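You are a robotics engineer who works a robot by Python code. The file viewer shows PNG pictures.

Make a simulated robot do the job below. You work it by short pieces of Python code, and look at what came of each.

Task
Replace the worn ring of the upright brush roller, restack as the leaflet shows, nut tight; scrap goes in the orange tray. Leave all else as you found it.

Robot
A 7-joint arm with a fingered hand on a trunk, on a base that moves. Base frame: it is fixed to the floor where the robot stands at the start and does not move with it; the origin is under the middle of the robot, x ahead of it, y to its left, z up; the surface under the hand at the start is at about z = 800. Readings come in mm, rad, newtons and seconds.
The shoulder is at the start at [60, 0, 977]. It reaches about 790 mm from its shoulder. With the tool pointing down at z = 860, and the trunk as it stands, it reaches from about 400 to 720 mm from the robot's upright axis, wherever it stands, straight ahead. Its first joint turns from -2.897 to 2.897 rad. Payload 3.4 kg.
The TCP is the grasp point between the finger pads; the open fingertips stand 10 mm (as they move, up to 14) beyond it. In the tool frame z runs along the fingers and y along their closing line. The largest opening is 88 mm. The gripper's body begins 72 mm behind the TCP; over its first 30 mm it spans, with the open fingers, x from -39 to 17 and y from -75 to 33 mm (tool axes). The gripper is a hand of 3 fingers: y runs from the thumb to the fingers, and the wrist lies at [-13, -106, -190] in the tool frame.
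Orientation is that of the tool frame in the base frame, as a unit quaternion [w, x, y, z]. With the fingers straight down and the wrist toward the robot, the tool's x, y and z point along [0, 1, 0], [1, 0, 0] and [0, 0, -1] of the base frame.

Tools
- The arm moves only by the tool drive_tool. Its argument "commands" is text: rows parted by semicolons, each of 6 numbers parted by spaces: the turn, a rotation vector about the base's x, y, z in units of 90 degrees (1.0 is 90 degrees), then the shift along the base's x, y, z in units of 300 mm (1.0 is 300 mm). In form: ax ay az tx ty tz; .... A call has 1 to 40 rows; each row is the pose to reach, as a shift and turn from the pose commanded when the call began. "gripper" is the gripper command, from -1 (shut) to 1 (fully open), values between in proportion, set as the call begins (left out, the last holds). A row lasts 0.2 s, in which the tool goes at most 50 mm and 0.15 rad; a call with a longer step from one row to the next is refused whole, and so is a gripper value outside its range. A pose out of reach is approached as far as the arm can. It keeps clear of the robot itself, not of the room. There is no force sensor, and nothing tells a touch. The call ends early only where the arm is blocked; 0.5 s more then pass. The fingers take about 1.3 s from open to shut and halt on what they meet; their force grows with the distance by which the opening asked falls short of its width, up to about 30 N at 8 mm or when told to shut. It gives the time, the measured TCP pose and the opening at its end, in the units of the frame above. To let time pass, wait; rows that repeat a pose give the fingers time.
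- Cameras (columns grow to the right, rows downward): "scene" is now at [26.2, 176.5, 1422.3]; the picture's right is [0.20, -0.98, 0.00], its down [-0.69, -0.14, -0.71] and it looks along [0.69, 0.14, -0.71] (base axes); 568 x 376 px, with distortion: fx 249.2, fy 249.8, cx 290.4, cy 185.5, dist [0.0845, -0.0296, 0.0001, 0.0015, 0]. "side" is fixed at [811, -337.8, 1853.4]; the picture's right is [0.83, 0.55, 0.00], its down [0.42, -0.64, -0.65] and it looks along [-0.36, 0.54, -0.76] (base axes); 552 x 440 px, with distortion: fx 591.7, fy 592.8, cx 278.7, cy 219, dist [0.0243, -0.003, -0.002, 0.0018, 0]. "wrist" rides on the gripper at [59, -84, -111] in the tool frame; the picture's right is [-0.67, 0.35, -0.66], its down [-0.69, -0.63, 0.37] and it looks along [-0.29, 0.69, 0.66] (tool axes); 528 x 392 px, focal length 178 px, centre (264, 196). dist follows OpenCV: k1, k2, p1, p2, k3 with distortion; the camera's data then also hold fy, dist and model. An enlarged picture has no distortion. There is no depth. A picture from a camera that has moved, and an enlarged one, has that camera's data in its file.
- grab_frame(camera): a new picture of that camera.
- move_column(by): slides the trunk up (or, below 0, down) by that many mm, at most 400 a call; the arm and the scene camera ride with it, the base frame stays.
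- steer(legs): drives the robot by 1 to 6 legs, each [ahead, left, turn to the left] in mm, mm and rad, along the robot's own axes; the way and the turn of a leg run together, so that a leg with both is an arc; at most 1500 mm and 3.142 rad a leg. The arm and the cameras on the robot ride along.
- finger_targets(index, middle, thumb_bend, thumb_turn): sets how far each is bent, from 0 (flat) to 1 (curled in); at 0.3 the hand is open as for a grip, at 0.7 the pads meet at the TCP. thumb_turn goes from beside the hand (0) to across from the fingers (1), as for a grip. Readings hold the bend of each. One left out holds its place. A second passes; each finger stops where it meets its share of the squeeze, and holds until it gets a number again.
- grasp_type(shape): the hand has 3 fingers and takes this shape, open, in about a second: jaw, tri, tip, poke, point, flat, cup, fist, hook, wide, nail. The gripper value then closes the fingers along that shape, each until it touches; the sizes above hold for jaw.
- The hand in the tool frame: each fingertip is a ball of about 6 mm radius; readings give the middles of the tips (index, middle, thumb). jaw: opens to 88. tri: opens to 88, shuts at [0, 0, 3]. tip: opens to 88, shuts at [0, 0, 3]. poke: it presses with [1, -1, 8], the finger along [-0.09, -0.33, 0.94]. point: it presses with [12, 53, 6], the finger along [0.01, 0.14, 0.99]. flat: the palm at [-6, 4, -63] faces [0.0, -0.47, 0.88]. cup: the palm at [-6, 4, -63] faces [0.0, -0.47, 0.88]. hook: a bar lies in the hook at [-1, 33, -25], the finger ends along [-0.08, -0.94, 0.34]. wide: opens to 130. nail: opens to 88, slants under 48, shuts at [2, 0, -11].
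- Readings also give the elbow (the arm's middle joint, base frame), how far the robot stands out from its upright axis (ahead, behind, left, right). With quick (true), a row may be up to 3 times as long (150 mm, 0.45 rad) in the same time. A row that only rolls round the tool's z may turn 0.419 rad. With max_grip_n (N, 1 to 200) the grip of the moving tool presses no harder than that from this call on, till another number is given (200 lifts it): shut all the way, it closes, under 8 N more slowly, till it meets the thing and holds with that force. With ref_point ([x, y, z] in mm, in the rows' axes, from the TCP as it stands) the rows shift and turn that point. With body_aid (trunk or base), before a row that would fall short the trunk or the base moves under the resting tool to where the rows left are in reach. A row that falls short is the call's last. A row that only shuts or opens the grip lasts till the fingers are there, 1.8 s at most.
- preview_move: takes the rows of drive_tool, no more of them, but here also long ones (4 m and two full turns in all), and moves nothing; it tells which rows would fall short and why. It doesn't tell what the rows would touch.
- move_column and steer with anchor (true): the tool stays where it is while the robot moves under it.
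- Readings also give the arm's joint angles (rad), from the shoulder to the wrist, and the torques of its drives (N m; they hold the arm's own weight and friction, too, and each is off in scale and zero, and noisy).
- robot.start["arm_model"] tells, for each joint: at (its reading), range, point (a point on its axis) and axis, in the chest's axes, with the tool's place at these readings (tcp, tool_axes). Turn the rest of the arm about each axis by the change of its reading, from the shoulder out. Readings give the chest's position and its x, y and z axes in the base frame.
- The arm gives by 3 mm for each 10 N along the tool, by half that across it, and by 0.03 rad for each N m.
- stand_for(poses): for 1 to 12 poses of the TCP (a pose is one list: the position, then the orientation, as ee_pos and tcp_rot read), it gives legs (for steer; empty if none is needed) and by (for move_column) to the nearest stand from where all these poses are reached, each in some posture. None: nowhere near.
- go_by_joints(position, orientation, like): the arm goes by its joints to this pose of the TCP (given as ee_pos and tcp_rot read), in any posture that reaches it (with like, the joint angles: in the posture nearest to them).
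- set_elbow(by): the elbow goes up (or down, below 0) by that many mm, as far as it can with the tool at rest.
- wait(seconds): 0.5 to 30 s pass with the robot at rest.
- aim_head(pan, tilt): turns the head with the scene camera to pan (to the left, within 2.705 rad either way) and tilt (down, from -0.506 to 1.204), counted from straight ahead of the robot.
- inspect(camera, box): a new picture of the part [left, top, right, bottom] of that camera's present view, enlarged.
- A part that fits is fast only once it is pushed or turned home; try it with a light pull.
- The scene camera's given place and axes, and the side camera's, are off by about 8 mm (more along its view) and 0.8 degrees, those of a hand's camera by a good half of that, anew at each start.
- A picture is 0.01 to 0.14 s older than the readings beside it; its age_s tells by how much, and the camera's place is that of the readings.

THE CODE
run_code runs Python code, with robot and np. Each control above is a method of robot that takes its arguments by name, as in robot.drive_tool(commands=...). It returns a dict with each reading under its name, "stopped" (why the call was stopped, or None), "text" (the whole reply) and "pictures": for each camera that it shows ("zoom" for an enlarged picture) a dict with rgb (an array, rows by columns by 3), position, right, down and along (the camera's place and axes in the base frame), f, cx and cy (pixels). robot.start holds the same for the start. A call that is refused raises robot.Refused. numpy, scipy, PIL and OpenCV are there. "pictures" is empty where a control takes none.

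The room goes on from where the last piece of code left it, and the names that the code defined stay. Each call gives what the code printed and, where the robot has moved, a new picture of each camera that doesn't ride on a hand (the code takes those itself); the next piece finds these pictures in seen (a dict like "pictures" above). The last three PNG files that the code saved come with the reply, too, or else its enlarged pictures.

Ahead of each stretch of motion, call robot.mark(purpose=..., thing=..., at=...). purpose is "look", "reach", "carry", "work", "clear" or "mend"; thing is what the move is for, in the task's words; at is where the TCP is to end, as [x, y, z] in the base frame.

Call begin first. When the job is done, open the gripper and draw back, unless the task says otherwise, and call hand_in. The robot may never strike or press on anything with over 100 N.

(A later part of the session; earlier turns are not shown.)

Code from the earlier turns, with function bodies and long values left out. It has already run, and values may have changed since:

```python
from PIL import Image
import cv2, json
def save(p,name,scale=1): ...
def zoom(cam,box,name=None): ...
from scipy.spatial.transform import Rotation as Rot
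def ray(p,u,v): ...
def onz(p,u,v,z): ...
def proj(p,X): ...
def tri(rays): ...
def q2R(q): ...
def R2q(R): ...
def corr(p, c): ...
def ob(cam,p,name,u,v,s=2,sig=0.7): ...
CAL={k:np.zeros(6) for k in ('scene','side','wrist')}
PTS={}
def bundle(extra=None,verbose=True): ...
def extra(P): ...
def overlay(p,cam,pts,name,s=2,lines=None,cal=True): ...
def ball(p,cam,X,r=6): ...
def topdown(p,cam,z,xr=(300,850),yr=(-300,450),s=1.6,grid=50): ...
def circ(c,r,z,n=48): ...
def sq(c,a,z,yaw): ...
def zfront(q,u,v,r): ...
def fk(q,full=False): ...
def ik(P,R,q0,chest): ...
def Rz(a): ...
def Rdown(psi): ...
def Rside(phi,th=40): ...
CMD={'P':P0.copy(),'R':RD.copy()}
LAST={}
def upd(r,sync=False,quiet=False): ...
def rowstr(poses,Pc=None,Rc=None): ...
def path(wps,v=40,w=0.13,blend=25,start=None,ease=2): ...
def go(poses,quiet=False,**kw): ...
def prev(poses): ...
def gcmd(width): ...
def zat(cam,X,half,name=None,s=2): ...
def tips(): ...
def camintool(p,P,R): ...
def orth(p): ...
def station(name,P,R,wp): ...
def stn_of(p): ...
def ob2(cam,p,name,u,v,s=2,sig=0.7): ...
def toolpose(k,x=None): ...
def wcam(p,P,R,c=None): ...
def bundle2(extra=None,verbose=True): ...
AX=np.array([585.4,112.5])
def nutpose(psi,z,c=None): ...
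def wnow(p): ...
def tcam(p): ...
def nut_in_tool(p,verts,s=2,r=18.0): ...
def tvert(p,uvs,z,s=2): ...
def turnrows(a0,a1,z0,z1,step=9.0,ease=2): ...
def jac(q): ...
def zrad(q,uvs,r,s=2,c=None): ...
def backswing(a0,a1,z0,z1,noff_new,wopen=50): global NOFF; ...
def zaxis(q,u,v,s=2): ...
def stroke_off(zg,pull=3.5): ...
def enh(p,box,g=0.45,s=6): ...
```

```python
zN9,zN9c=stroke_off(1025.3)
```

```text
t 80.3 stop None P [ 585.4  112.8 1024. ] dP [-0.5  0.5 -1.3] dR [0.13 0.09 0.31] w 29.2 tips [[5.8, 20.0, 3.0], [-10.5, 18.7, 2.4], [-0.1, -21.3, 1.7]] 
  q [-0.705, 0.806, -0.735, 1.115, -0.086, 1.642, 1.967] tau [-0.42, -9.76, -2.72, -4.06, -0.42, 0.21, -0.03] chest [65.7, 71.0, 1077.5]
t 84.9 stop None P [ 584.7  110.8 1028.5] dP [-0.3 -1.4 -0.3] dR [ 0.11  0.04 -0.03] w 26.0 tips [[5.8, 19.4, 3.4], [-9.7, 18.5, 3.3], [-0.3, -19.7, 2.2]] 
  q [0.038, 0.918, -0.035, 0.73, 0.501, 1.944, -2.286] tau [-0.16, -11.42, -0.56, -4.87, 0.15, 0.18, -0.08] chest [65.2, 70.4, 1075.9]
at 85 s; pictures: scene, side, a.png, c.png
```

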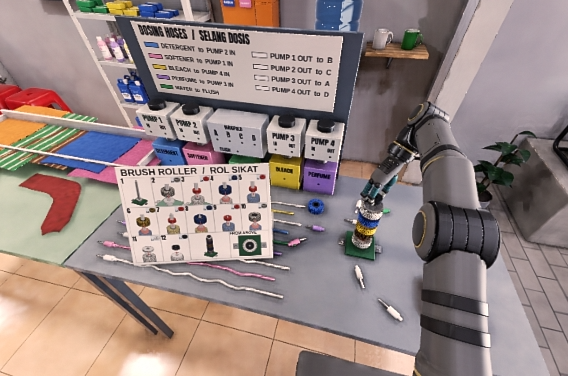

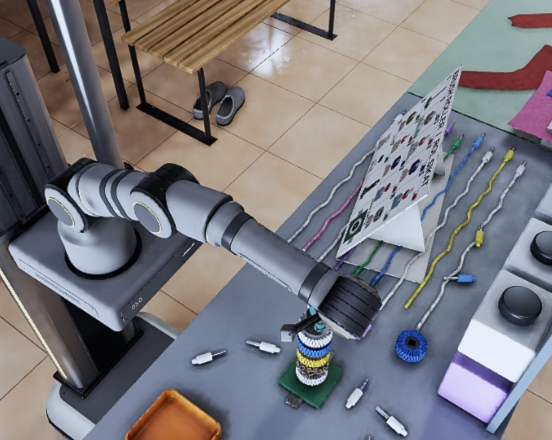

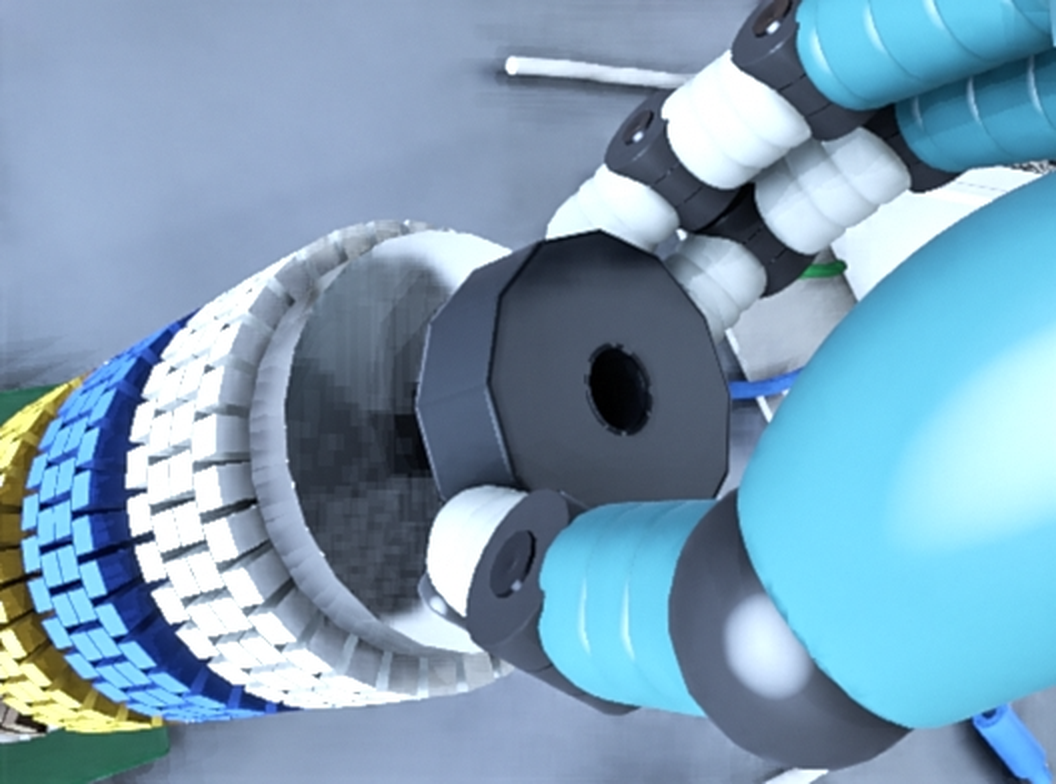

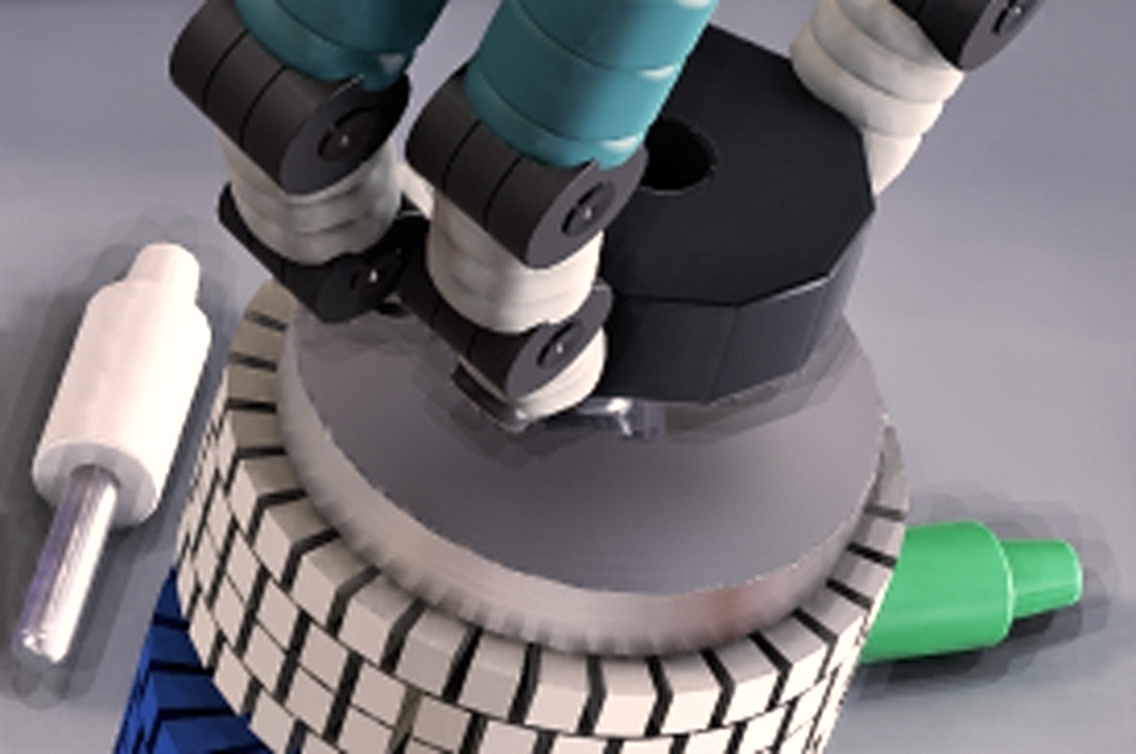

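```python
print(nut_in_tool(zN9,[(541,241),(500,293),(488,380),(510,467),(598,230),(657,257),(705,317),(728,395),(727,470)]),onz(tcam(zN9),618/2,389/2,-4))
q=corr(zN9c,CAL['scene2']);print('top',zrad(q,[(735,305),(830,273)],18),'bot',zrad(q,[(709,401)],18),'washer',zrad(q,[(635,593)],25))
ZT=798.7
def hand_spheres(w):
    h=w/2+6
    S=[((5,h,3),7),((-9,h,3),7),((0,-h,2),7),((6,h+8,-12),8),((-11,h+8,-12),8),((7,h*0.5+28,-32),9),((-13,h*0.5+28,-32),9),((9,22,-62),11),((-14,22,-62),11),
       ((0,-h-8,-15),9),((0,-h*0.5-24,-45),12),((0,-42,-80),18),((59,-84,-111),24),((30,-80,-125),15),((-13,-65,-135),42),((-13,-106,-190),52)]
    for x in(-27,5):
        for y in(-63,-40,-15,21):
            for z in(-84,-100): S.append(((x,y,z),12))
    return np.array([s[0] for s in S],float),np.array([s[1] for s in S],float)
OBST={'roller':('cyl',585.6,112.7,29,1000),'stud':('cyl',585.6,112.7,9,1017),'tray':('box',372,510,-190,-48,832),'leaflet':('box',470,680,380,900,1065),'pump':('box',775,950,205,900,1050),'plate':('box',538,634,50,182,808)}
def clear(poses,w=60,skip=()):
    C,r=hand_spheres(w);out={}
    for i,(P,R) in enumerate(poses):
        X=C@R.T+np.array(P)
        d={'table':(X[:,2]-r-ZT)}
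        for k,o in OBST.items():
            if k in skip: continue
            if o[0]=='cyl': dh=np.maximum(np.hypot(X[:,0]-o[1],X[:,1]-o[2])-o[3],0);dz=np.maximum(X[:,2]-o[4],0)
            else: dh=np.hypot(np.maximum(np.maximum(o[1]-X[:,0],X[:,0]-o[2]),0),np.maximum(np.maximum(o[3]-X[:,1],X[:,1]-o[4]),0));dz=np.maximum(X[:,2]-o[5],0)
            d[k]=np.hypot(dh,dz)-r
        for k,v in d.items():
            if k not in out or v.min()<out[k][0]: out[k]=(round(float(v.min()),1),i,int(v.argmin()))
    print('clear',{k:v for k,v in out.items() if v[0]<60})
NUTSPOT=np.array([475,220.])
pp=path([(nutpose(131.5,1056)[0],Rdown(131.5),15),([500,195,1056],Rdown(80)),([*NUTSPOT,850],Rdown(30)),([*NUTSPOT,822],Rdown(30),20),([*NUTSPOT,811],Rdown(30),6)])
clear(pp,30);prev(pp)
```

```text
(array([-3.6,  3.2, -0.8]), array([ 0.06, -0.13, -0.17,  0.2 ,  0.04,  0.09,  0.08, -0.28,  0.1 ,
       -0.01,  0.04]), array([ 24.1,  -5.2, -36.7, -65.1,  53.3,  83.3, 114.2, 145.1, 174. ])) [-1.90637481  0.50759916 -4.        ]
top [(1033.0, -164), (1033.7, -136)] bot [(1020.9, -162)] washer [(1004.4, -173)]
clear {'table': (2.3, 20, 0), 'roller': (22.6, 0, 0), 'stud': (10.9, 0, 0), 'plate': (47.9, 20, 4)}
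21 every row is in reach
at 85 s; pictures: scene, side
```

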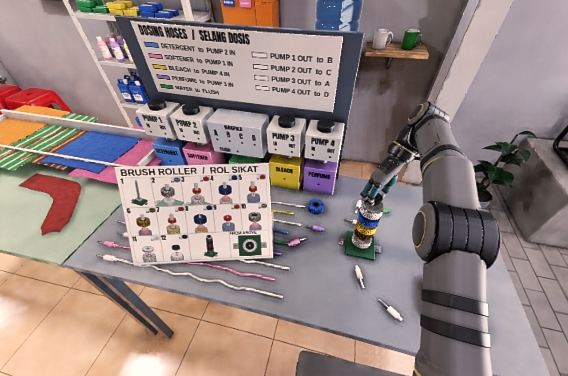

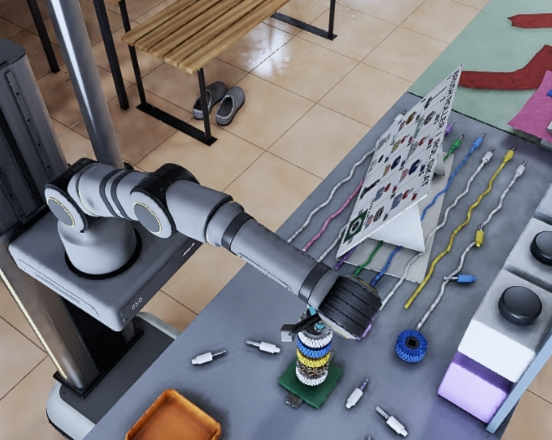

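```python
robot.mark(purpose='carry',thing='nut',at=[*NUTSPOT,810])
pp=path([(nutpose(131.5,1056)[0],Rdown(131.5),12),([500,195,1056],Rdown(80)),([*NUTSPOT,850],Rdown(30)),([*NUTSPOT,822],Rdown(30),20),([*NUTSPOT,810.5],Rdown(30),6)])
go(pp)
zT1=zat('wrist',[*NUTSPOT,808],45,'a.png');zT1c=zat('scene',[*NUTSPOT,808],45,'b.png');zS1=zat('side',[*AX,1005],35,'c.png')
```

```text
t 89.6 stop None P [474.9 220.3 811.4] dP [-0.1  0.3  0.9] dR [-0.2   0.11  0.1 ] w 25.6 tips [[5.2, 17.7, 2.6], [-10.3, 17.7, 2.7], [-0.3, -19.7, 2.2]] 
  q [-0.698, 0.539, -0.379, 2.346, 2.531, 0.44, -2.588] tau [-0.56, -5.67, -1.12, -2.25, -0.04, 0.37, -0.03] chest [64.4, 69.9, 1077.9]
at 90 s; pictures: scene, side, a.png, b.png, c.png
```

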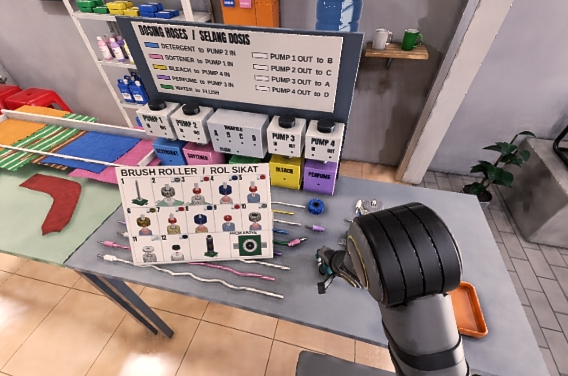

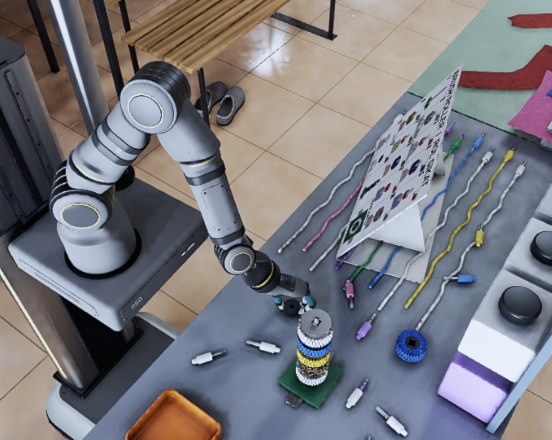

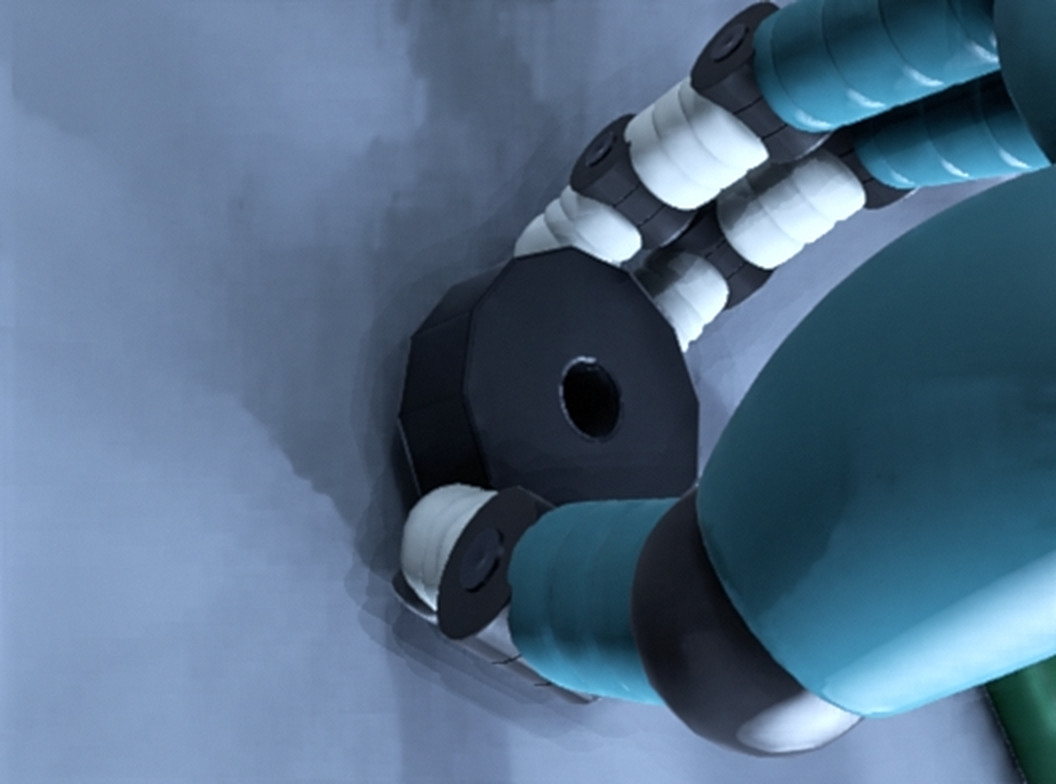

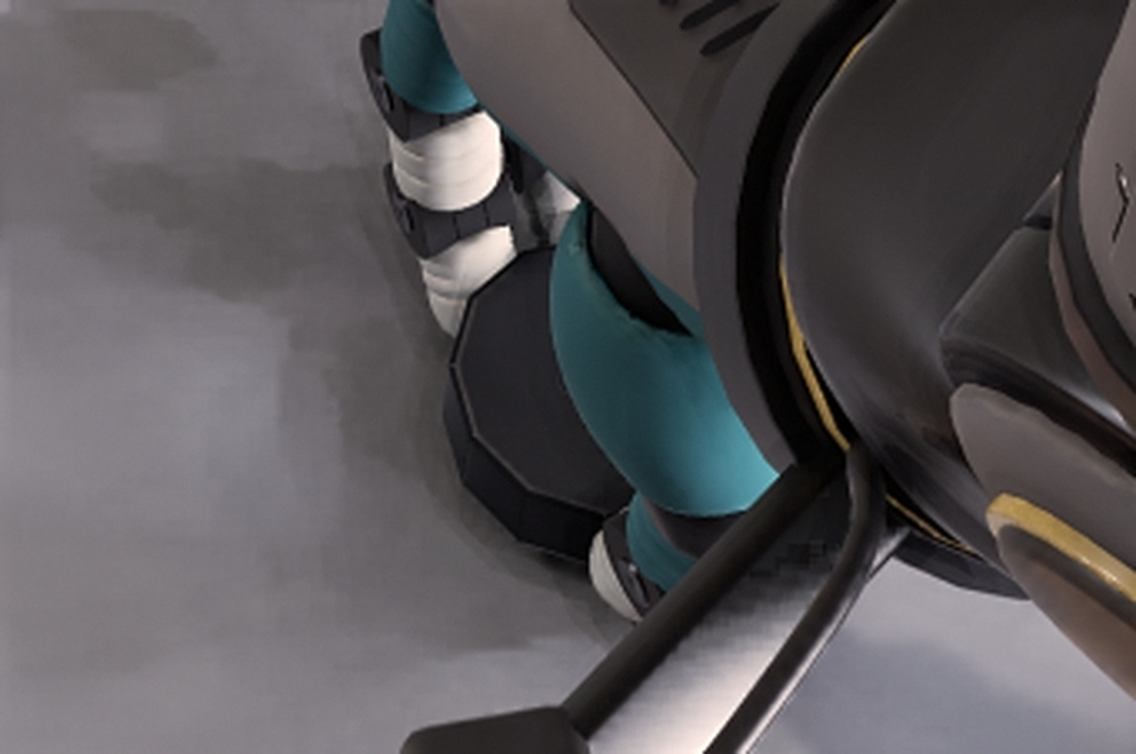

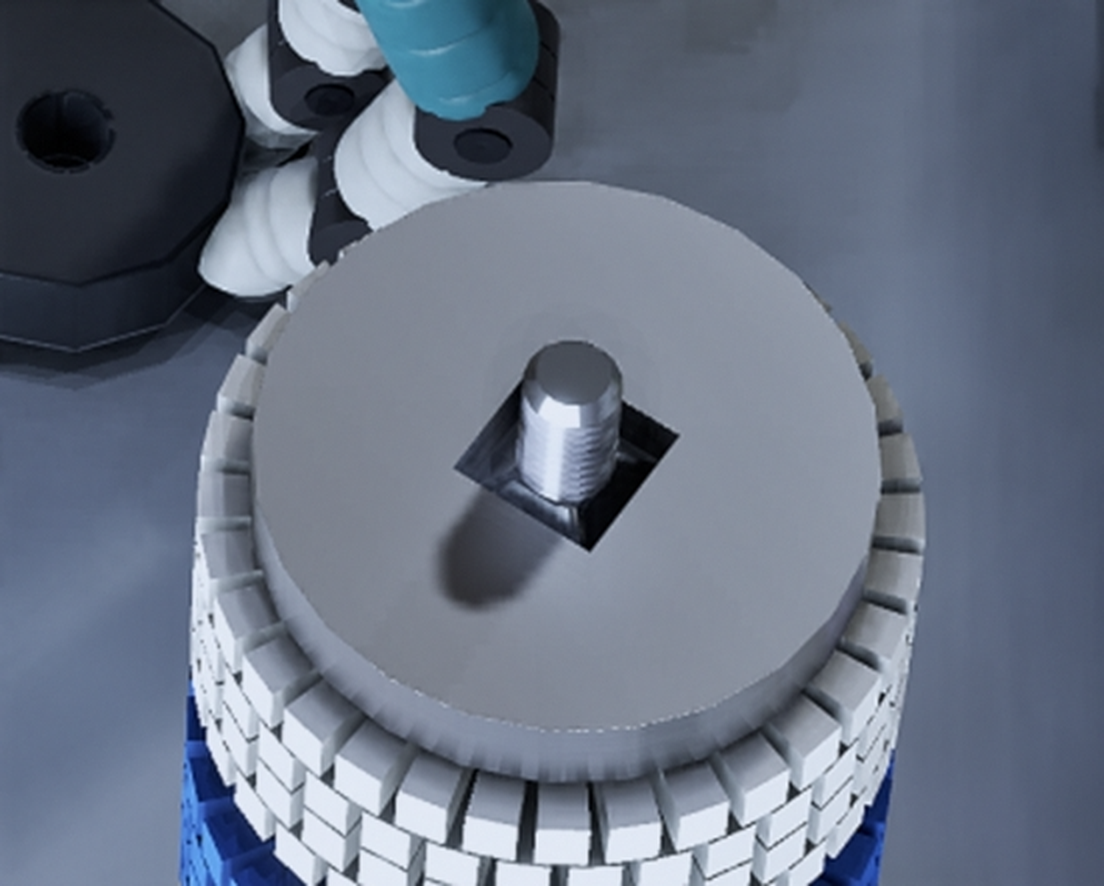

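```python
qs=corr(zS1,CAL['side'])
print('nut',tri([ray(qs,66/2,129/2),ray(wnow(zT1),590/2,398/2)]))
print('stud top',zaxis(qs,573,372))
def sqfit(q,uvs,z,s=2):
    H=np.array([onz(q,u/s,v/s,z) for u,v in uvs]);o=[]
    for i in range(len(H)-(len(H)<4)):
        d=H[(i+1)%len(H)]-H[i];o.append((round(float(np.linalg.norm(d)),2),round(float((np.degrees(np.arctan2(d[1],d[0]))+45)%90-45),1)))
    c=H.mean(0) if len(H)==4 else (H[0]+H[2])/2
    return c.round(2),o
print(sqfit(qs,[(454,467),(591,552),(680,435)],1005.3))
print('plate yaw',np.degrees(np.arctan2(*(PTS['fl']+PTS['fr']-PTS['nl']-PTS['nr'])[1::-1])),np.degrees(np.arctan2(*(PTS['fl']+PTS['nl']-PTS['fr']-PTS['nr'])[1::-1]))-90)
TH=40
def ringpose(c,zmid,phi,off=(1.0,0,6.0),th=None):
    # TCP pose for a ring whose middle is at (c,zmid); off = (ring centre ahead of TCP, left of TCP, TCP above the middle)
    R=Rside(phi,TH if th is None else th)
    return (np.array([c[0],c[1],zmid+off[2]])-Rz(phi)@np.array([off[0],off[1],0]),R)
pre=ringpose(AX,986+45,25)
pp=path([([*NUTSPOT,860],Rdown(30),20),([490,170,1000],Rot.from_rotvec(0.6*Rot.from_matrix(pre[1]@Rdown(30).T).as_rotvec()).as_matrix()@Rdown(30)),(ringpose(AX,986,25)[0]-50*pre[1][:,2],pre[1]),(*ringpose(AX,986,25),15)])
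clear(pp,76);prev(pp)
prev(pp+[ringpose(AX,z,25) for z in (1050,1000,950,900,878)])
```

```text
nut (array([476.00988057, 217.62749578, 816.09470906]), [0.5558535398803385, 0.5558535398803407])
stud top (np.float64(1016.96), 0.12)
(array([ 585.64,  112.46, 1005.3 ]), [(13.01, -2.7), (12.94, -2.2)])
plate yaw -2.7338542137908215 -2.035985968023951
clear {'table': (6.8, 0, 0), 'roller': (7.9, 21, 2), 'stud': (12.8, 14, 0), 'plate': (49.2, 0, 1)}
22 every row is in reach
27 every row is in reach
at 90 s; pictures: scene, side
```

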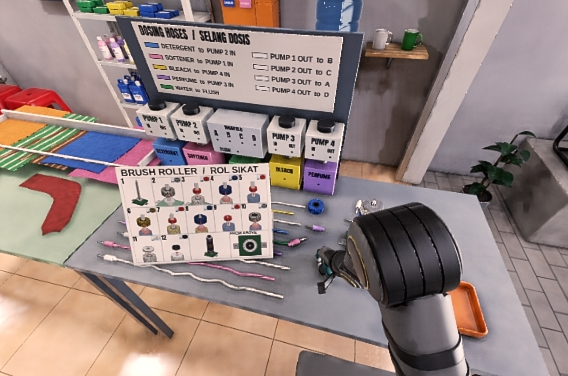

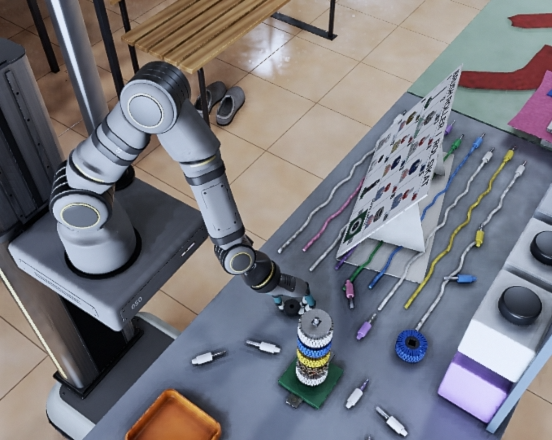

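```python
z=zat('side',[476,218,808],30);a=np.asarray(z['rgb']).astype(float)/255
Image.fromarray(cv2.resize((a**0.6*255).astype(np.uint8),None,fx=2,fy=2,interpolation=cv2.INTER_CUBIC)).save('a.png')
z=zat('wrist',[476,218,806],28);a=np.asarray(z['rgb']).astype(float)/255
Image.fromarray(cv2.resize((a**0.6*255).astype(np.uint8),None,fx=2,fy=2,interpolation=cv2.INTER_CUBIC)).save('b.png')
a=np.asarray(zN9c['rgb']).astype(float)/255
Image.fromarray(cv2.resize((a[120:280,200:440]**0.6*255).astype(np.uint8),None,fx=4,fy=4,interpolation=cv2.INTER_CUBIC)).save('c.png')
FREE=[([-0.035,-0.175,0.202,1.93,-0.162,0.761,0.328],[-0.3,-3.76,-0.52,-5.21,-0.07,-0.4,-0.02]),
([-0.035,-0.176,0.204,1.93,-0.164,0.759,0.328],[-0.32,-3.44,-0.69,-5.42,-0.08,-0.38,-0.05]),
([-0.169,0.696,0.229,1.052,-0.646,1.822,2.239],[-0.31,-10.16,0.01,-4.67,-0.41,0.37,-0.05]),
([-0.164,0.712,0.222,1.121,-0.639,1.747,2.278],[-0.2,-10.45,-0.05,-4.31,-0.34,0.24,-0.03]),
([-0.251,0.698,0.077,1.122,-0.564,1.726,2.238],[-0.7,-10.23,-0.52,-4.8,-0.33,0.32,0.0]),
([0.038,0.918,-0.035,0.73,0.501,1.944,-2.286],[-0.16,-11.42,-0.56,-4.87,0.15,0.18,-0.08]),
([-0.705,0.806,-0.735,1.115,-0.086,1.642,1.967],[-0.42,-9.76,-2.72,-4.06,-0.42,0.21,-0.03])]
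def gfeat(q):
    def U(q):
        P,R,pts=fk(q,True);return np.array([pts[3][2],pts[5][2],R[2,1]*100,R[2,2]*100,R[2,0]*100])*9.81e-3
    F=np.zeros((7,5))
    for i in range(7):
        d=np.array(q,float);d[i]+=1e-5;F[i]=(U(d)-U(q))/1e-5
    return F
def gfit():
    global GW,GO
    A=np.vstack([np.hstack([gfeat(q),np.eye(7)]) for q,t in FREE]);b=np.concatenate([t for q,t in FREE])
    x=np.linalg.lstsq(A,b,rcond=None)[0];GW,GO=x[:5],x[5:];return (A@x-b).reshape(-1,7).std(0).round(2)
print(gfit(),GW.round(2),GO.round(2))
def force():
    q=LAST['joint angles'];d=np.array(LAST['joint torques'])-gfeat(q)@GW-GO;W=1/np.array([.3,.4,.3,.35,.12,.12,.04])
    F=np.linalg.lstsq(jac(q)[:3].T*W[:,None],d*W,rcond=None)[0];return (-F).round(1),d.round(2)
print('force on hand',force())
```

```text
[0.16 0.11 0.11 0.17 0.07 0.06 0.02] [ 2.26  1.31  0.4  -5.67 -0.03] [-0.34  0.27 -0.49 -0.92 -0.05  0.01 -0.02]
force on hand (array([-0.8, -1. ,  3.8]), array([-0.22,  1.33,  0.24,  0.59, -0.07,  0.02,  0.01]))
at 90 s; pictures: a.png, b.png, c.png
```

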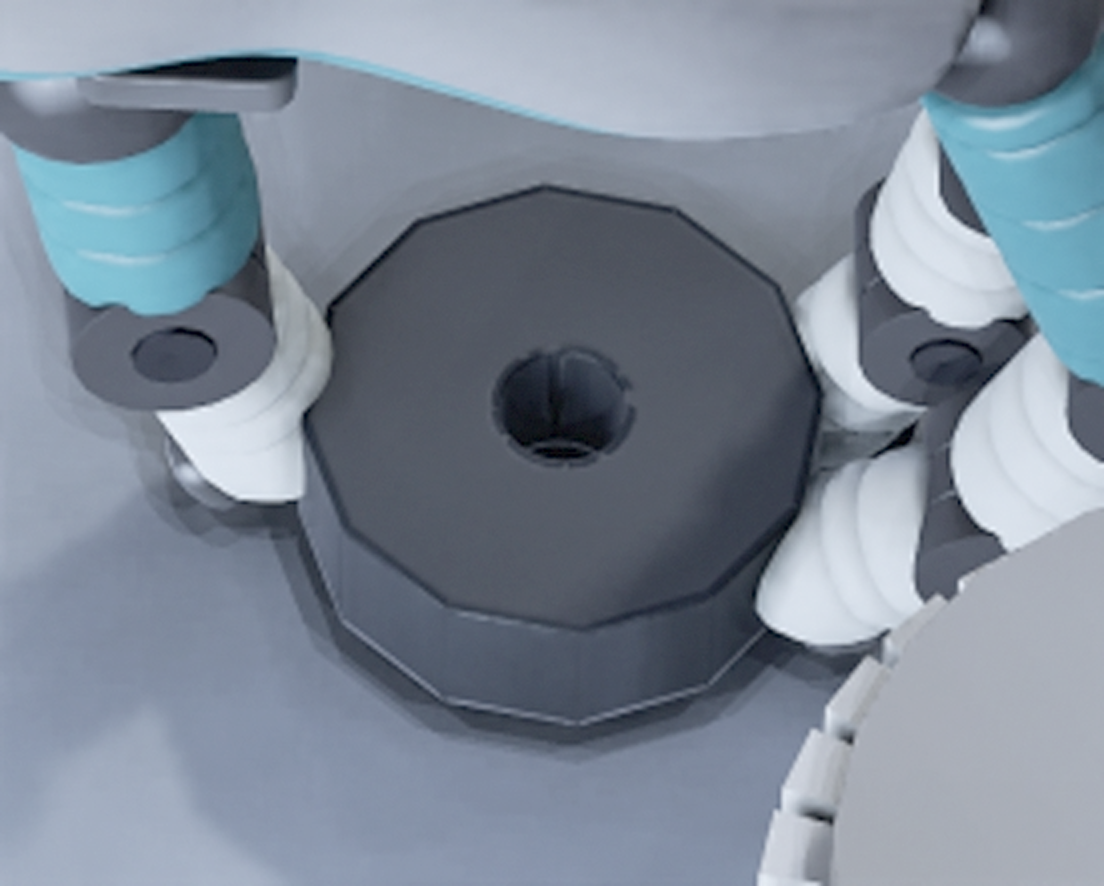

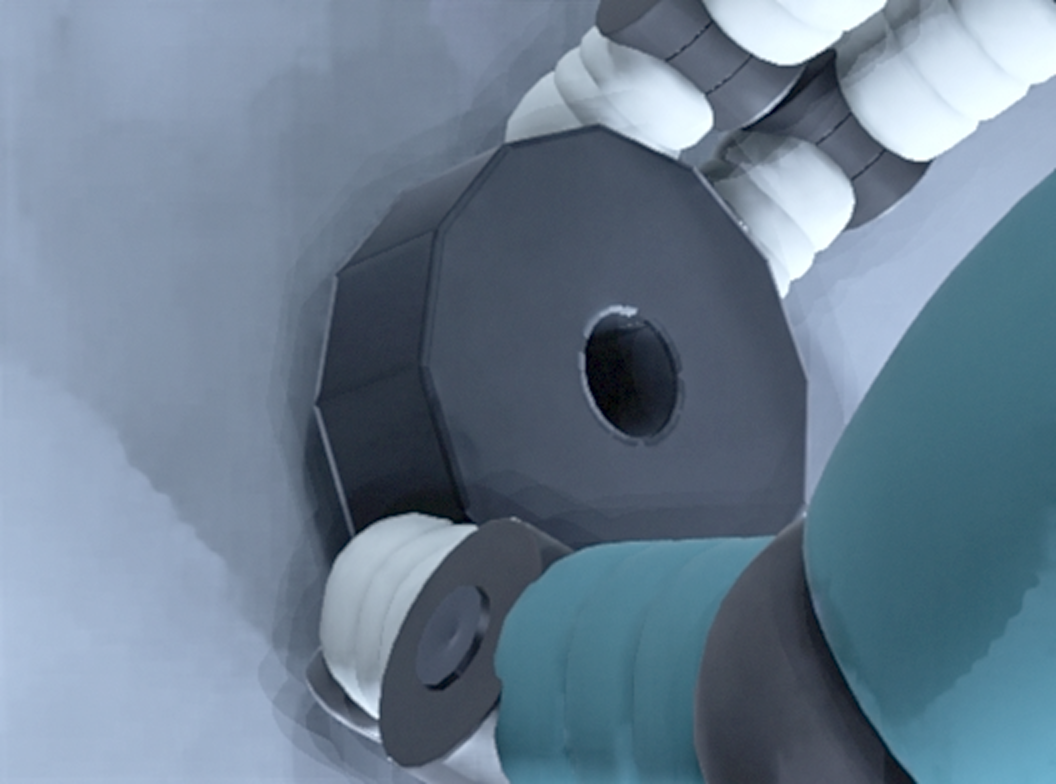

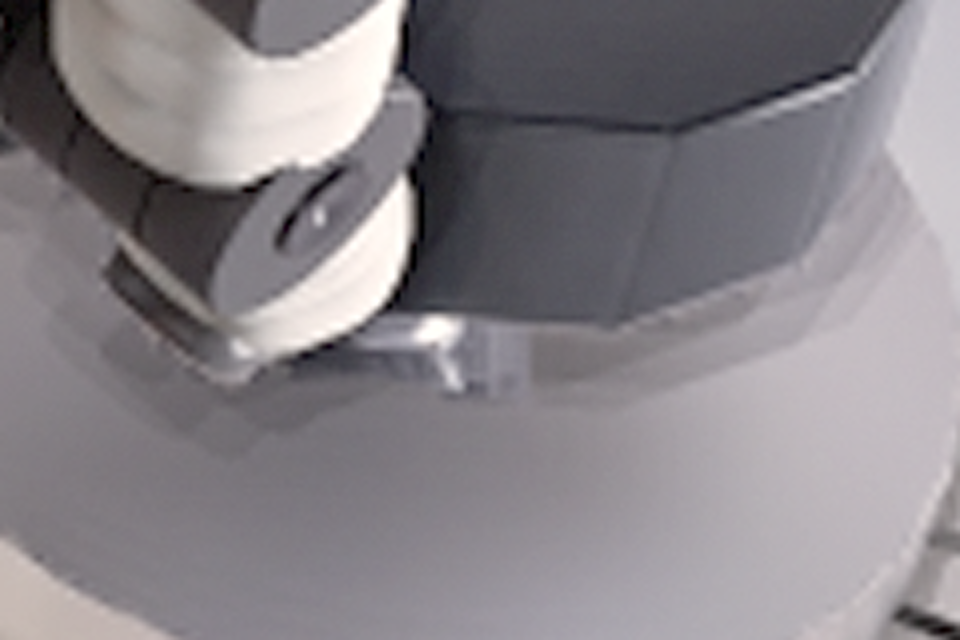

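```python
OFF=(0.7,0,6.0);PHI=25
MID={'white':985.5,'blue':949.5,'yellow':913.5,'worn':877.5}
def rp(c,zmid,phi=None,off=None): return ringpose(c,zmid,PHI if phi is None else phi,OFF if off is None else off)
def rmix(Ra,Rb,t): return Rot.from_rotvec(t*Rot.from_matrix(Rb@Ra.T).as_rotvec()).as_matrix()@Ra
robot.mark(purpose='clear',thing='nut',at=[*NUTSPOT,860])
go([(CMD['P'],CMD['R'])],gripper=gcmd(50),quiet=True)
NUTP=CMD['P'].copy()
zT2=zat('side',[476,218,808],30,'a.png')
G=rp(AX,MID['white']+1)
pp=path([([*NUTSPOT,860],Rdown(30),20),([470,150,980],rmix(Rdown(30),G[1],0.65)),(G[0]-75*G[1][:,2],G[1]),(G[0]-35*G[1][:,2],G[1],20)])
clear(pp,76);prev(pp)
robot.mark(purpose='reach',thing='top white ring with washer',at=list(G[0]))
go(pp,gripper=gcmd(78))
zW1=zat('wrist',[*AX,995],55,'b.png');zW1s=zat('side',[560,105,1005],60,'c.png')
```

```text
clear {'table': (6.6, 0, 0), 'roller': (19.0, 20, 1), 'stud': (31.7, 20, 0), 'plate': (49.2, 0, 1)}
21 would fall short: row 8, 9, 10, 11, 12, 13, 14, 15, 16 (row 8: joint 4, 5 at its end (1 is at the shoulder); short by 7.0 mm and 0.052 rad; another posture of the arm reaches the last pose; with body_aid the robot looks for a place from which the rows are in reach)
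t 93.0 stop None P [473.3 190.7 909. ] dP [ -91.1   88.  -110.3] dR [-31.15   9.83  66.29] w 78.6 tips [[4.8, 43.9, 2.0], [-9.0, 44.7, 3.4], [-0.3, -45.6, 2.4]] 
  q [-1.258, 0.126, -0.984, 2.562, 2.864, 0.288, -2.559] tau [-0.77, -2.34, -0.99, -3.47, 0.15, 0.65, -0.02] chest [64.7, 70.2, 1077.7]
at 93 s; pictures: scene, side, a.png, b.png, c.png
```

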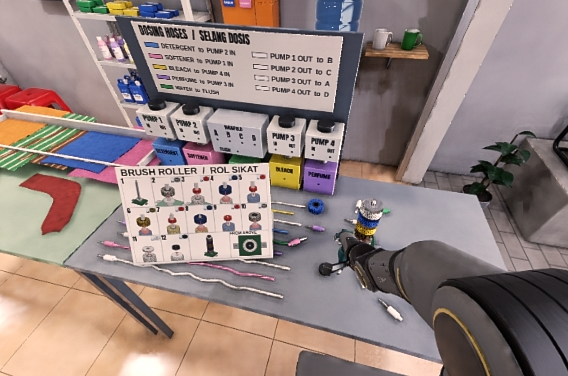

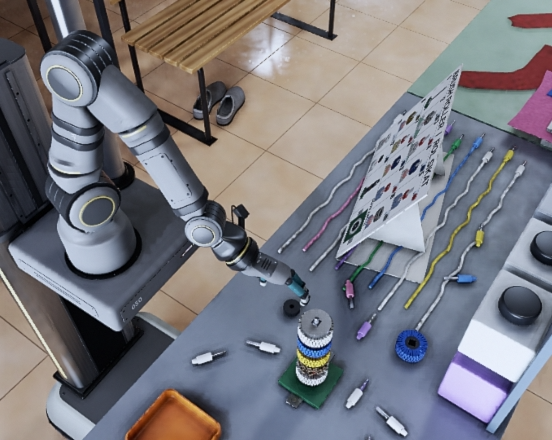

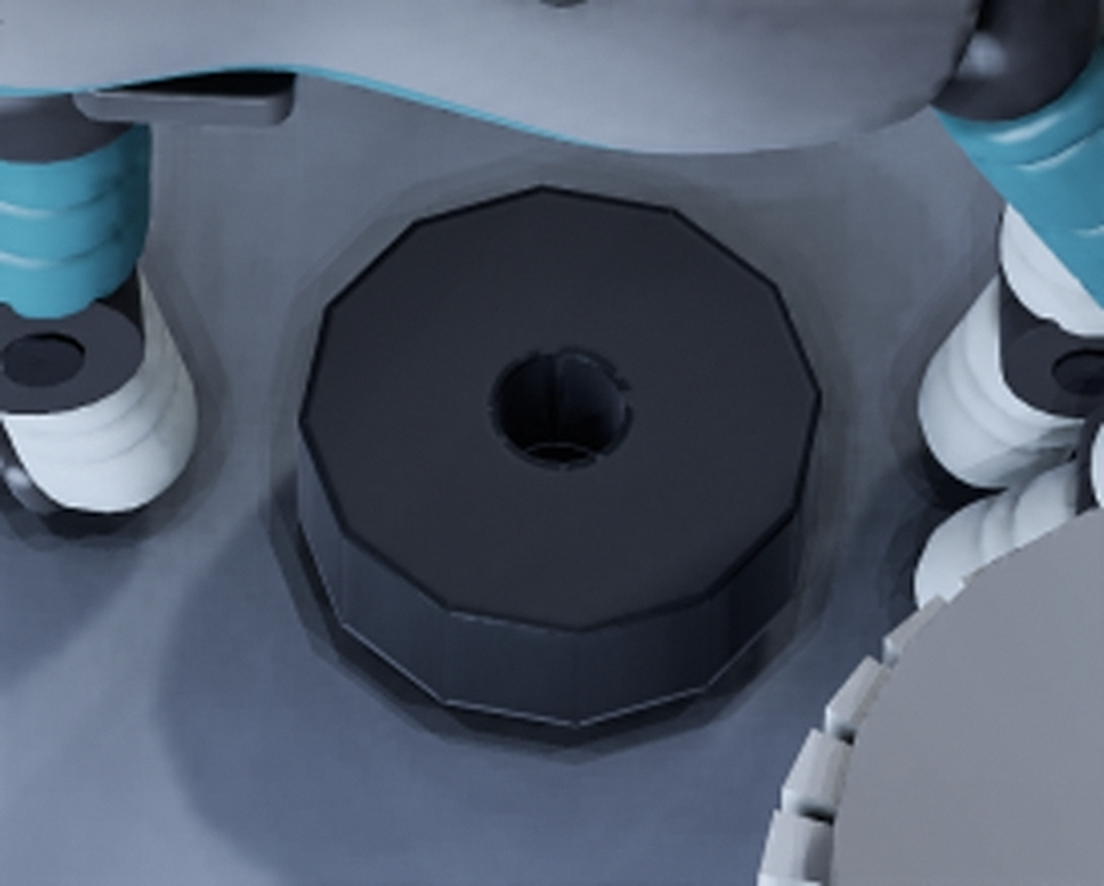

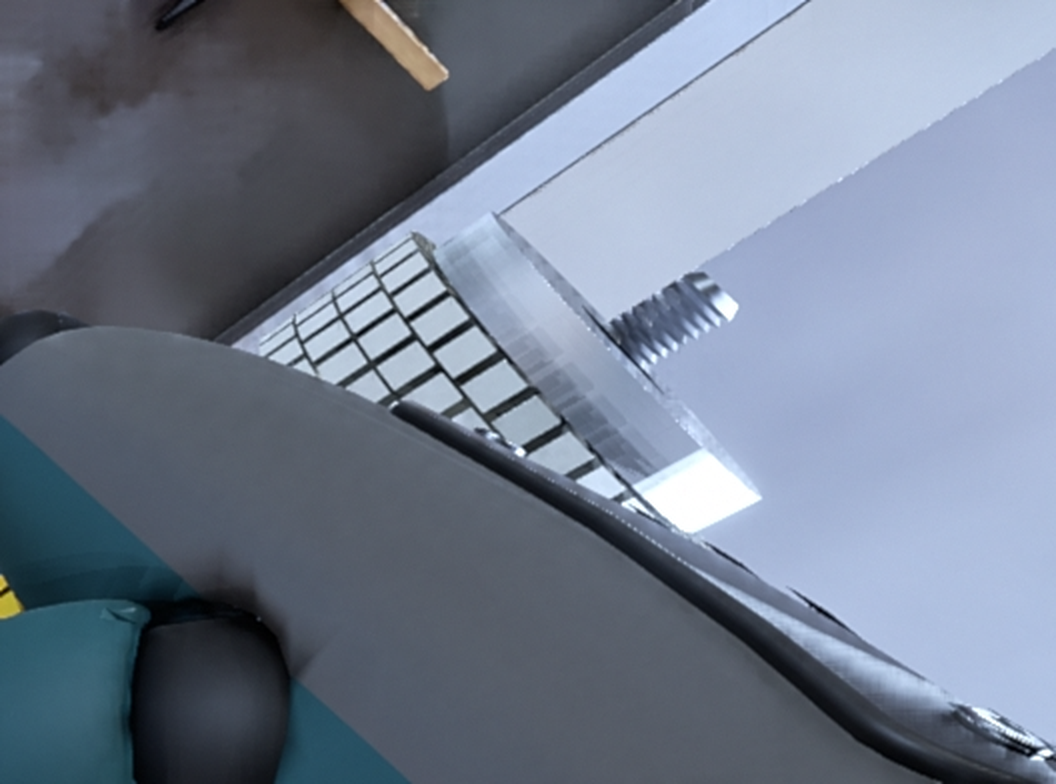

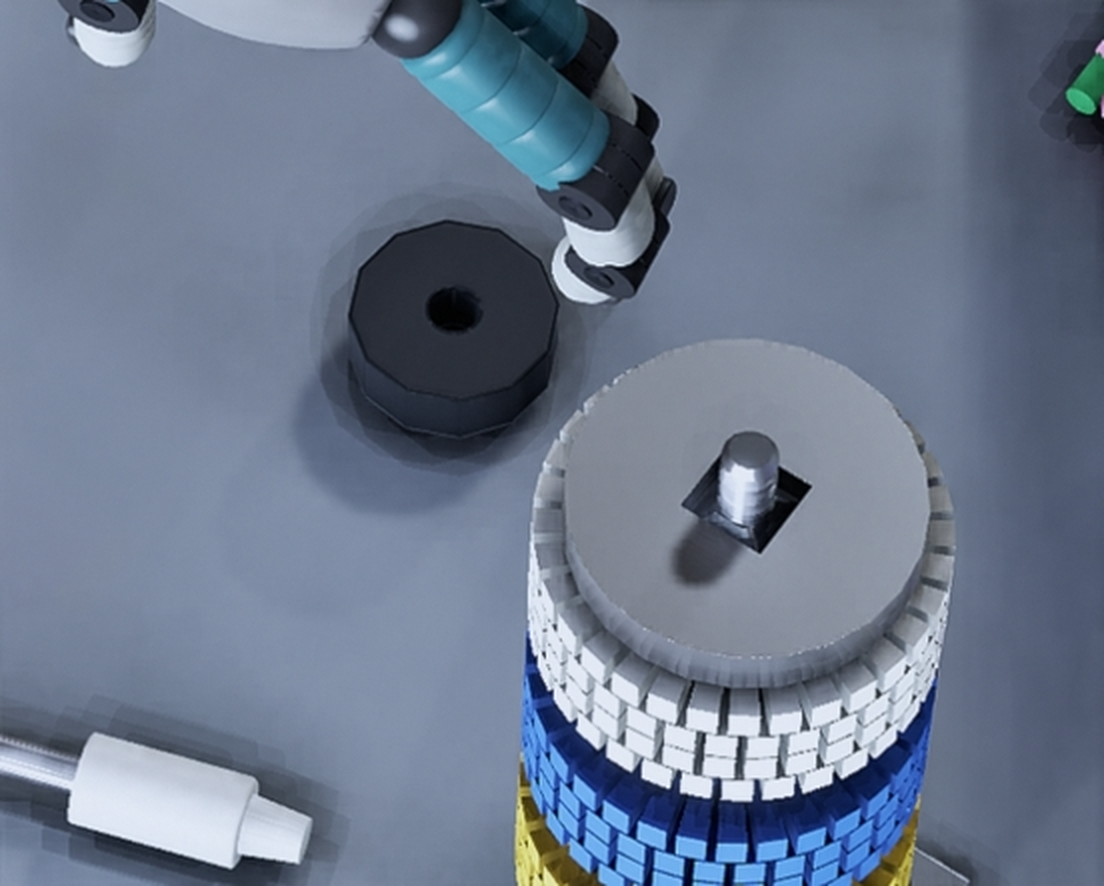

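```python
upd(dict(LAST),sync=True,quiet=True)
CH=np.array([64.7,70.4,1076.8])
def chain(poses,q):
    out=[]
    for P,R in poses:
        q,e=ik(np.array(P),R,np.array(q),CH);out.append((q,e))
    return out
def arm_clear(qs):
    m={}
    for q in qs:
        P,R,pts=fk(q,True);E=pts[3]+CH;W=pts[5]+CH
        X=np.array([E+(W-E)*t for t in np.linspace(0,1,8)])
        for k,o in OBST.items():
            if o[0]=='cyl': dh=np.maximum(np.hypot(X[:,0]-o[1],X[:,1]-o[2])-o[3],0);dz=np.maximum(X[:,2]-o[4],0)
            else: dh=np.hypot(np.maximum(np.maximum(o[1]-X[:,0],X[:,0]-o[2]),0),np.maximum(np.maximum(o[3]-X[:,1],X[:,1]-o[4]),0));dz=np.maximum(X[:,2]-o[5],0)
            m[k]=min(m.get(k,1e9),round(float((np.hypot(dh,dz)-55).min())))
    print('arm',m)
OBST['roller']=('cyl',585.6,112.7,29,1006);OBST['nut']=('cyl',476,217.6,18,817)
qn=np.array(LAST['joint angles'])
for back in (75,):
    PG=G[0]-back*G[1][:,2]
    for seed in ([-0.3,0.0,0.0,2.2,1.6,-0.7,0.0],[-0.8,0.1,-0.5,2.2,1.8,-0.6,-0.3],[0.2,0.0,0.4,2.2,1.4,-0.7,0.0]):
        qt,e=ik(PG,G[1],np.array(seed),CH);print(qt.round(2),round(e,1),(fk(qt,True)[2][3]+CH).round())
        qs=[qn+(qt-qn)*t for t in np.linspace(0,1,21)]
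        ps=[(fk(q)[0]+CH,fk(q)[1]) for q in qs];clear(ps,78);arm_clear(qs)
        print(np.array([p[0] for p in ps[::4]]).round().tolist())
        for q,e in chain([rp(AX,985),rp(AX,1040),rp([620,-20],1040),rp([690,-60],811),rp([620,-20],1040),rp(AX,1040),rp(AX,877)],qt): print('   ',q.round(2),round(e,1))
```

```text
[-0.32 -0.18 -0.08  2.37  1.83 -0.55 -0.48] 0.0 [ 113.   63. 1339.]
clear {'roller': (3.1, 16, 0), 'stud': (23.1, 16, 0)}
arm {'roller': 162, 'stud': 175, 'tray': 253, 'leaflet': 214, 'pump': 361, 'plate': 276, 'nut': 240}
[[473.0, 190.0, 909.0], [466.0, 196.0, 913.0], [471.0, 187.0, 927.0], [489.0, 164.0, 952.0], [514.0, 131.0, 991.0], [541.0, 92.0, 1050.0]]
    [-0.34  0.13 -0.07  2.25  1.54 -0.53 -0.1 ] 0.0
    [-0.34  0.   -0.07  2.19  1.84 -0.56 -0.46] 0.0
    [-0.08  0.1  -0.24  2.08  1.91 -0.21 -0.78] 0.0
    [ 0.53  0.97  0.37  1.71  0.57 -0.53  0.27] 0.0
    [ 0.71  0.12  0.58  2.08  1.78 -0.28 -0.7 ] 0.0
    [ 0.51  0.    0.78  2.19  1.84 -0.56 -0.46] 0.0
    [ 0.37  0.61  0.67  2.25  0.99 -0.9   0.27] 0.0
[-0.77 -0.21 -0.49  2.37  1.76 -0.63 -0.45] 0.0 [ 119.   41. 1338.]
clear {'roller': (5.5, 16, 0), 'stud': (25.5, 16, 0)}
arm {'roller': 163, 'stud': 177, 'tray': 253, 'leaflet': 213, 'pump': 362, 'plate': 276, 'nut': 240}
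[[473.0, 190.0, 909.0], [464.0, 196.0, 914.0], [468.0, 186.0, 927.0], [485.0, 164.0, 951.0], [512.0, 131.0, 990.0], [541.0, 92.0, 1050.0]]
    [-0.74  0.15 -0.49  2.25  1.57 -0.48 -0.1 ] 0.0
    [-0.75  0.   -0.48  2.19  1.84 -0.56 -0.46] 0.0
    [-0.42  0.12 -0.59  2.08  2.   -0.18 -0.85] 0.0
    [-0.44  1.17 -0.81  1.71  2.79  0.4  -1.03] 0.0
    [-0.88  0.2  -1.1   2.08  2.48 -0.1  -1.26] 0.0
    [-1.13  0.   -0.86  2.19  1.84 -0.56 -0.46] 0.0
    [-0.68  0.53 -0.42  2.25  1.   -0.49  0.68] 0.0
[ 0.08 -0.19  0.3   2.37  1.91 -0.49 -0.52] 0.0 [ 109.   81. 1339.]
clear {'roller': (-0.0, 16, 0), 'stud': (20.0, 16, 0)}
arm {'roller': 161, 'stud': 175, 'tray': 253, 'leaflet': 216, 'pump': 362, 'plate': 276, 'nut': 240}
[[473.0, 190.0, 909.0], [468.0, 196.0, 914.0], [475.0, 188.0, 931.0], [493.0, 166.0, 958.0], [517.0, 132.0, 997.0], [541.0, 92.0, 1050.0]]
    [ 0.02  0.14  0.31  2.25  1.51 -0.57 -0.1 ] 0.0
    [ 0.03  0.    0.3   2.19  1.84 -0.56 -0.46] 0.0
    [ 0.27  0.1   0.12  2.08  1.85 -0.24 -0.74] 0.0
    [ 0.63  1.    0.49  1.71  0.59 -0.57  0.14] 0.0
    [ 0.84  0.13  0.72  2.08  1.75 -0.3  -0.69] 0.0
    [ 0.64  0.    0.91  2.19  1.84 -0.56 -0.46] 0.0
    [ 0.44  0.64  0.74  2.25  0.98 -0.94  0.24] 0.0
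at 93 s; pictures: none, as the robot has not moved
```

```python
PHI=10
SPOT={'white':np.array([735,-85.]),'blue':np.array([655,-85.]),'yellow':np.array([575,-85.])}
G=rp(AX,MID['white']+1)
for back in (90,110):
    PG=G[0]-back*G[1][:,2]
    qt,e=ik(PG,G[1],np.array([-0.4,-0.2,-0.1,2.3,1.8,-0.8,-0.4]),CH);print(PG.round(),qt.round(2),round(e,1),(fk(qt,True)[2][3]+CH).round())
    qs=[qn+(qt-qn)*t for t in np.linspace(0,1,21)]
    ps=[(fk(q)[0]+CH,fk(q)[1]) for q in qs];clear(ps,78);arm_clear(qs)
    print(np.array([p[0] for p in ps[::4]]).round().tolist())
for q,e in chain([rp(AX,985),rp(AX,1040),rp([680,-60],1020),rp(SPOT['white'],920),rp(SPOT['white'],811),rp(SPOT['yellow'],811),rp(SPOT['yellow'],1000),rp(AX,1040),rp(AX,877)],qt): print('   ',q.round(2),round(e,1))
```

```text
[ 528.  102. 1061.] [-0.46 -0.13 -0.04  2.28  1.99 -0.9  -0.35] 0.0 [ 126.   68. 1340.]
clear {'roller': (19.5, 17, 0), 'stud': (39.5, 17, 0)}
arm {'roller': 162, 'stud': 176, 'tray': 253, 'leaflet': 191, 'pump': 355, 'plate': 276, 'nut': 240}
[[473.0, 190.0, 909.0], [461.0, 200.0, 909.0], [463.0, 192.0, 922.0], [479.0, 171.0, 948.0], [504.0, 139.0, 993.0], [528.0, 102.0, 1061.0]]
[ 515.  100. 1077.] [-0.48 -0.21 -0.04  2.3   2.03 -0.93 -0.41] 0.0 [ 108.   59. 1339.]
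clear {'roller': (27.0, 16, 0), 'stud': (47.0, 16, 0)}
arm {'roller': 164, 'stud': 178, 'tray': 253, 'leaflet': 196, 'pump': 361, 'plate': 276, 'nut': 240}
[[473.0, 190.0, 909.0], [459.0, 201.0, 911.0], [460.0, 195.0, 927.0], [474.0, 173.0, 956.0], [496.0, 140.0, 1005.0], [515.0, 100.0, 1077.0]]
    [-0.46  0.22 -0.08  2.13  1.82 -0.78 -0.11] 0.0
    [-0.45  0.1  -0.07  2.08  1.97 -0.84 -0.34] 0.0
    [-0.04  0.39 -0.19  1.76  1.99 -0.42 -0.66] 0.0
    [-0.06  0.8  -0.29  1.49  1.86 -0.29 -0.42] 0.0
    [-0.    1.08 -0.22  1.39  1.3  -0.33  0.19] 0.0
    [ 0.24  0.74 -0.    2.16  0.57 -0.7   0.78] 0.0
    [ 0.25  0.1   0.01  2.23  1.43 -0.36 -0.19] 0.0
    [-0.07  0.11  0.32  2.08  1.93 -0.87 -0.32] 0.0
    [-0.14  0.56  0.25  2.13  1.41 -0.88  0.33] 0.0
at 93 s; pictures: none, as the robot has not moved
```

```python
PG=G[0]-135*G[1][:,2]
qt,e=ik(PG,G[1],np.array([-0.45,-0.25,-0.05,2.3,2.0,-0.9,-0.4]),CH);print(PG.round(),qt.round(2),round(e,1))
qs=[qn+(qt-qn)*t for t in np.linspace(0,1,21)];clear([(fk(q)[0]+CH,fk(q)[1]) for q in qs],78)
robot.mark(purpose='reach',thing='top white ring with washer',at=list(G[0]))
r=robot.go_by_joints(position=[float(v) for v in PG],orientation=[float(v) for v in R2q(G[1])],like=[float(v) for v in qt])
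CMD['P'],CMD['R']=PG.copy(),G[1];upd(r)
FREE.append((LAST['joint angles'],LAST['joint torques']))
def ok(poses):
    pz=poses if len(poses)<=40 else [poses[int(i)] for i in np.linspace(0,len(poses)-1,40)]
    t=robot.preview_move(commands=rowstr(pz))['text'].split('\nfingertips')[0]
    if 'every row is in reach' not in t: print(t);return False
    return True
def sgo(poses,w=None,skip=(),**kw):
    if w: clear(poses,w,skip)
    assert ok(poses),'not in reach'
    return go(poses,**kw)
zW1=zat('wrist',[*AX,960],110,'b.png');station('s3',LAST['ee_pos'],q2R(LAST['tcp_rot']),zW1)
print(ok(path([rp(AX,985),rp(AX,1040),rp([680,-60],1020),rp(SPOT['white'],920),rp(SPOT['white'],811)])))
```

```text
[ 499.   97. 1096.] [-0.48 -0.3  -0.03  2.32  2.08 -0.98 -0.48] 0.0
clear {'roller': (35.0, 15, 3), 'stud': (54.7, 15, 3)}
t 96.0 stop None P [ 499.1   97.3 1096.1] dP [-0.2 -0.   0.2] dR [ 0.13 -0.02  0.06] w 78.6 tips [[4.8, 43.9, 2.0], [-9.0, 44.7, 3.4], [-0.3, -45.6, 2.4]] 
  q [-0.476, -0.307, -0.028, 2.316, 2.087, -0.977, -0.497] tau [-0.72, -1.96, 0.02, -5.14, -0.47, -0.13, -0.01] chest [64.5, 70.1, 1077.2]
True
at 96 s; pictures: scene, side, b.png
```

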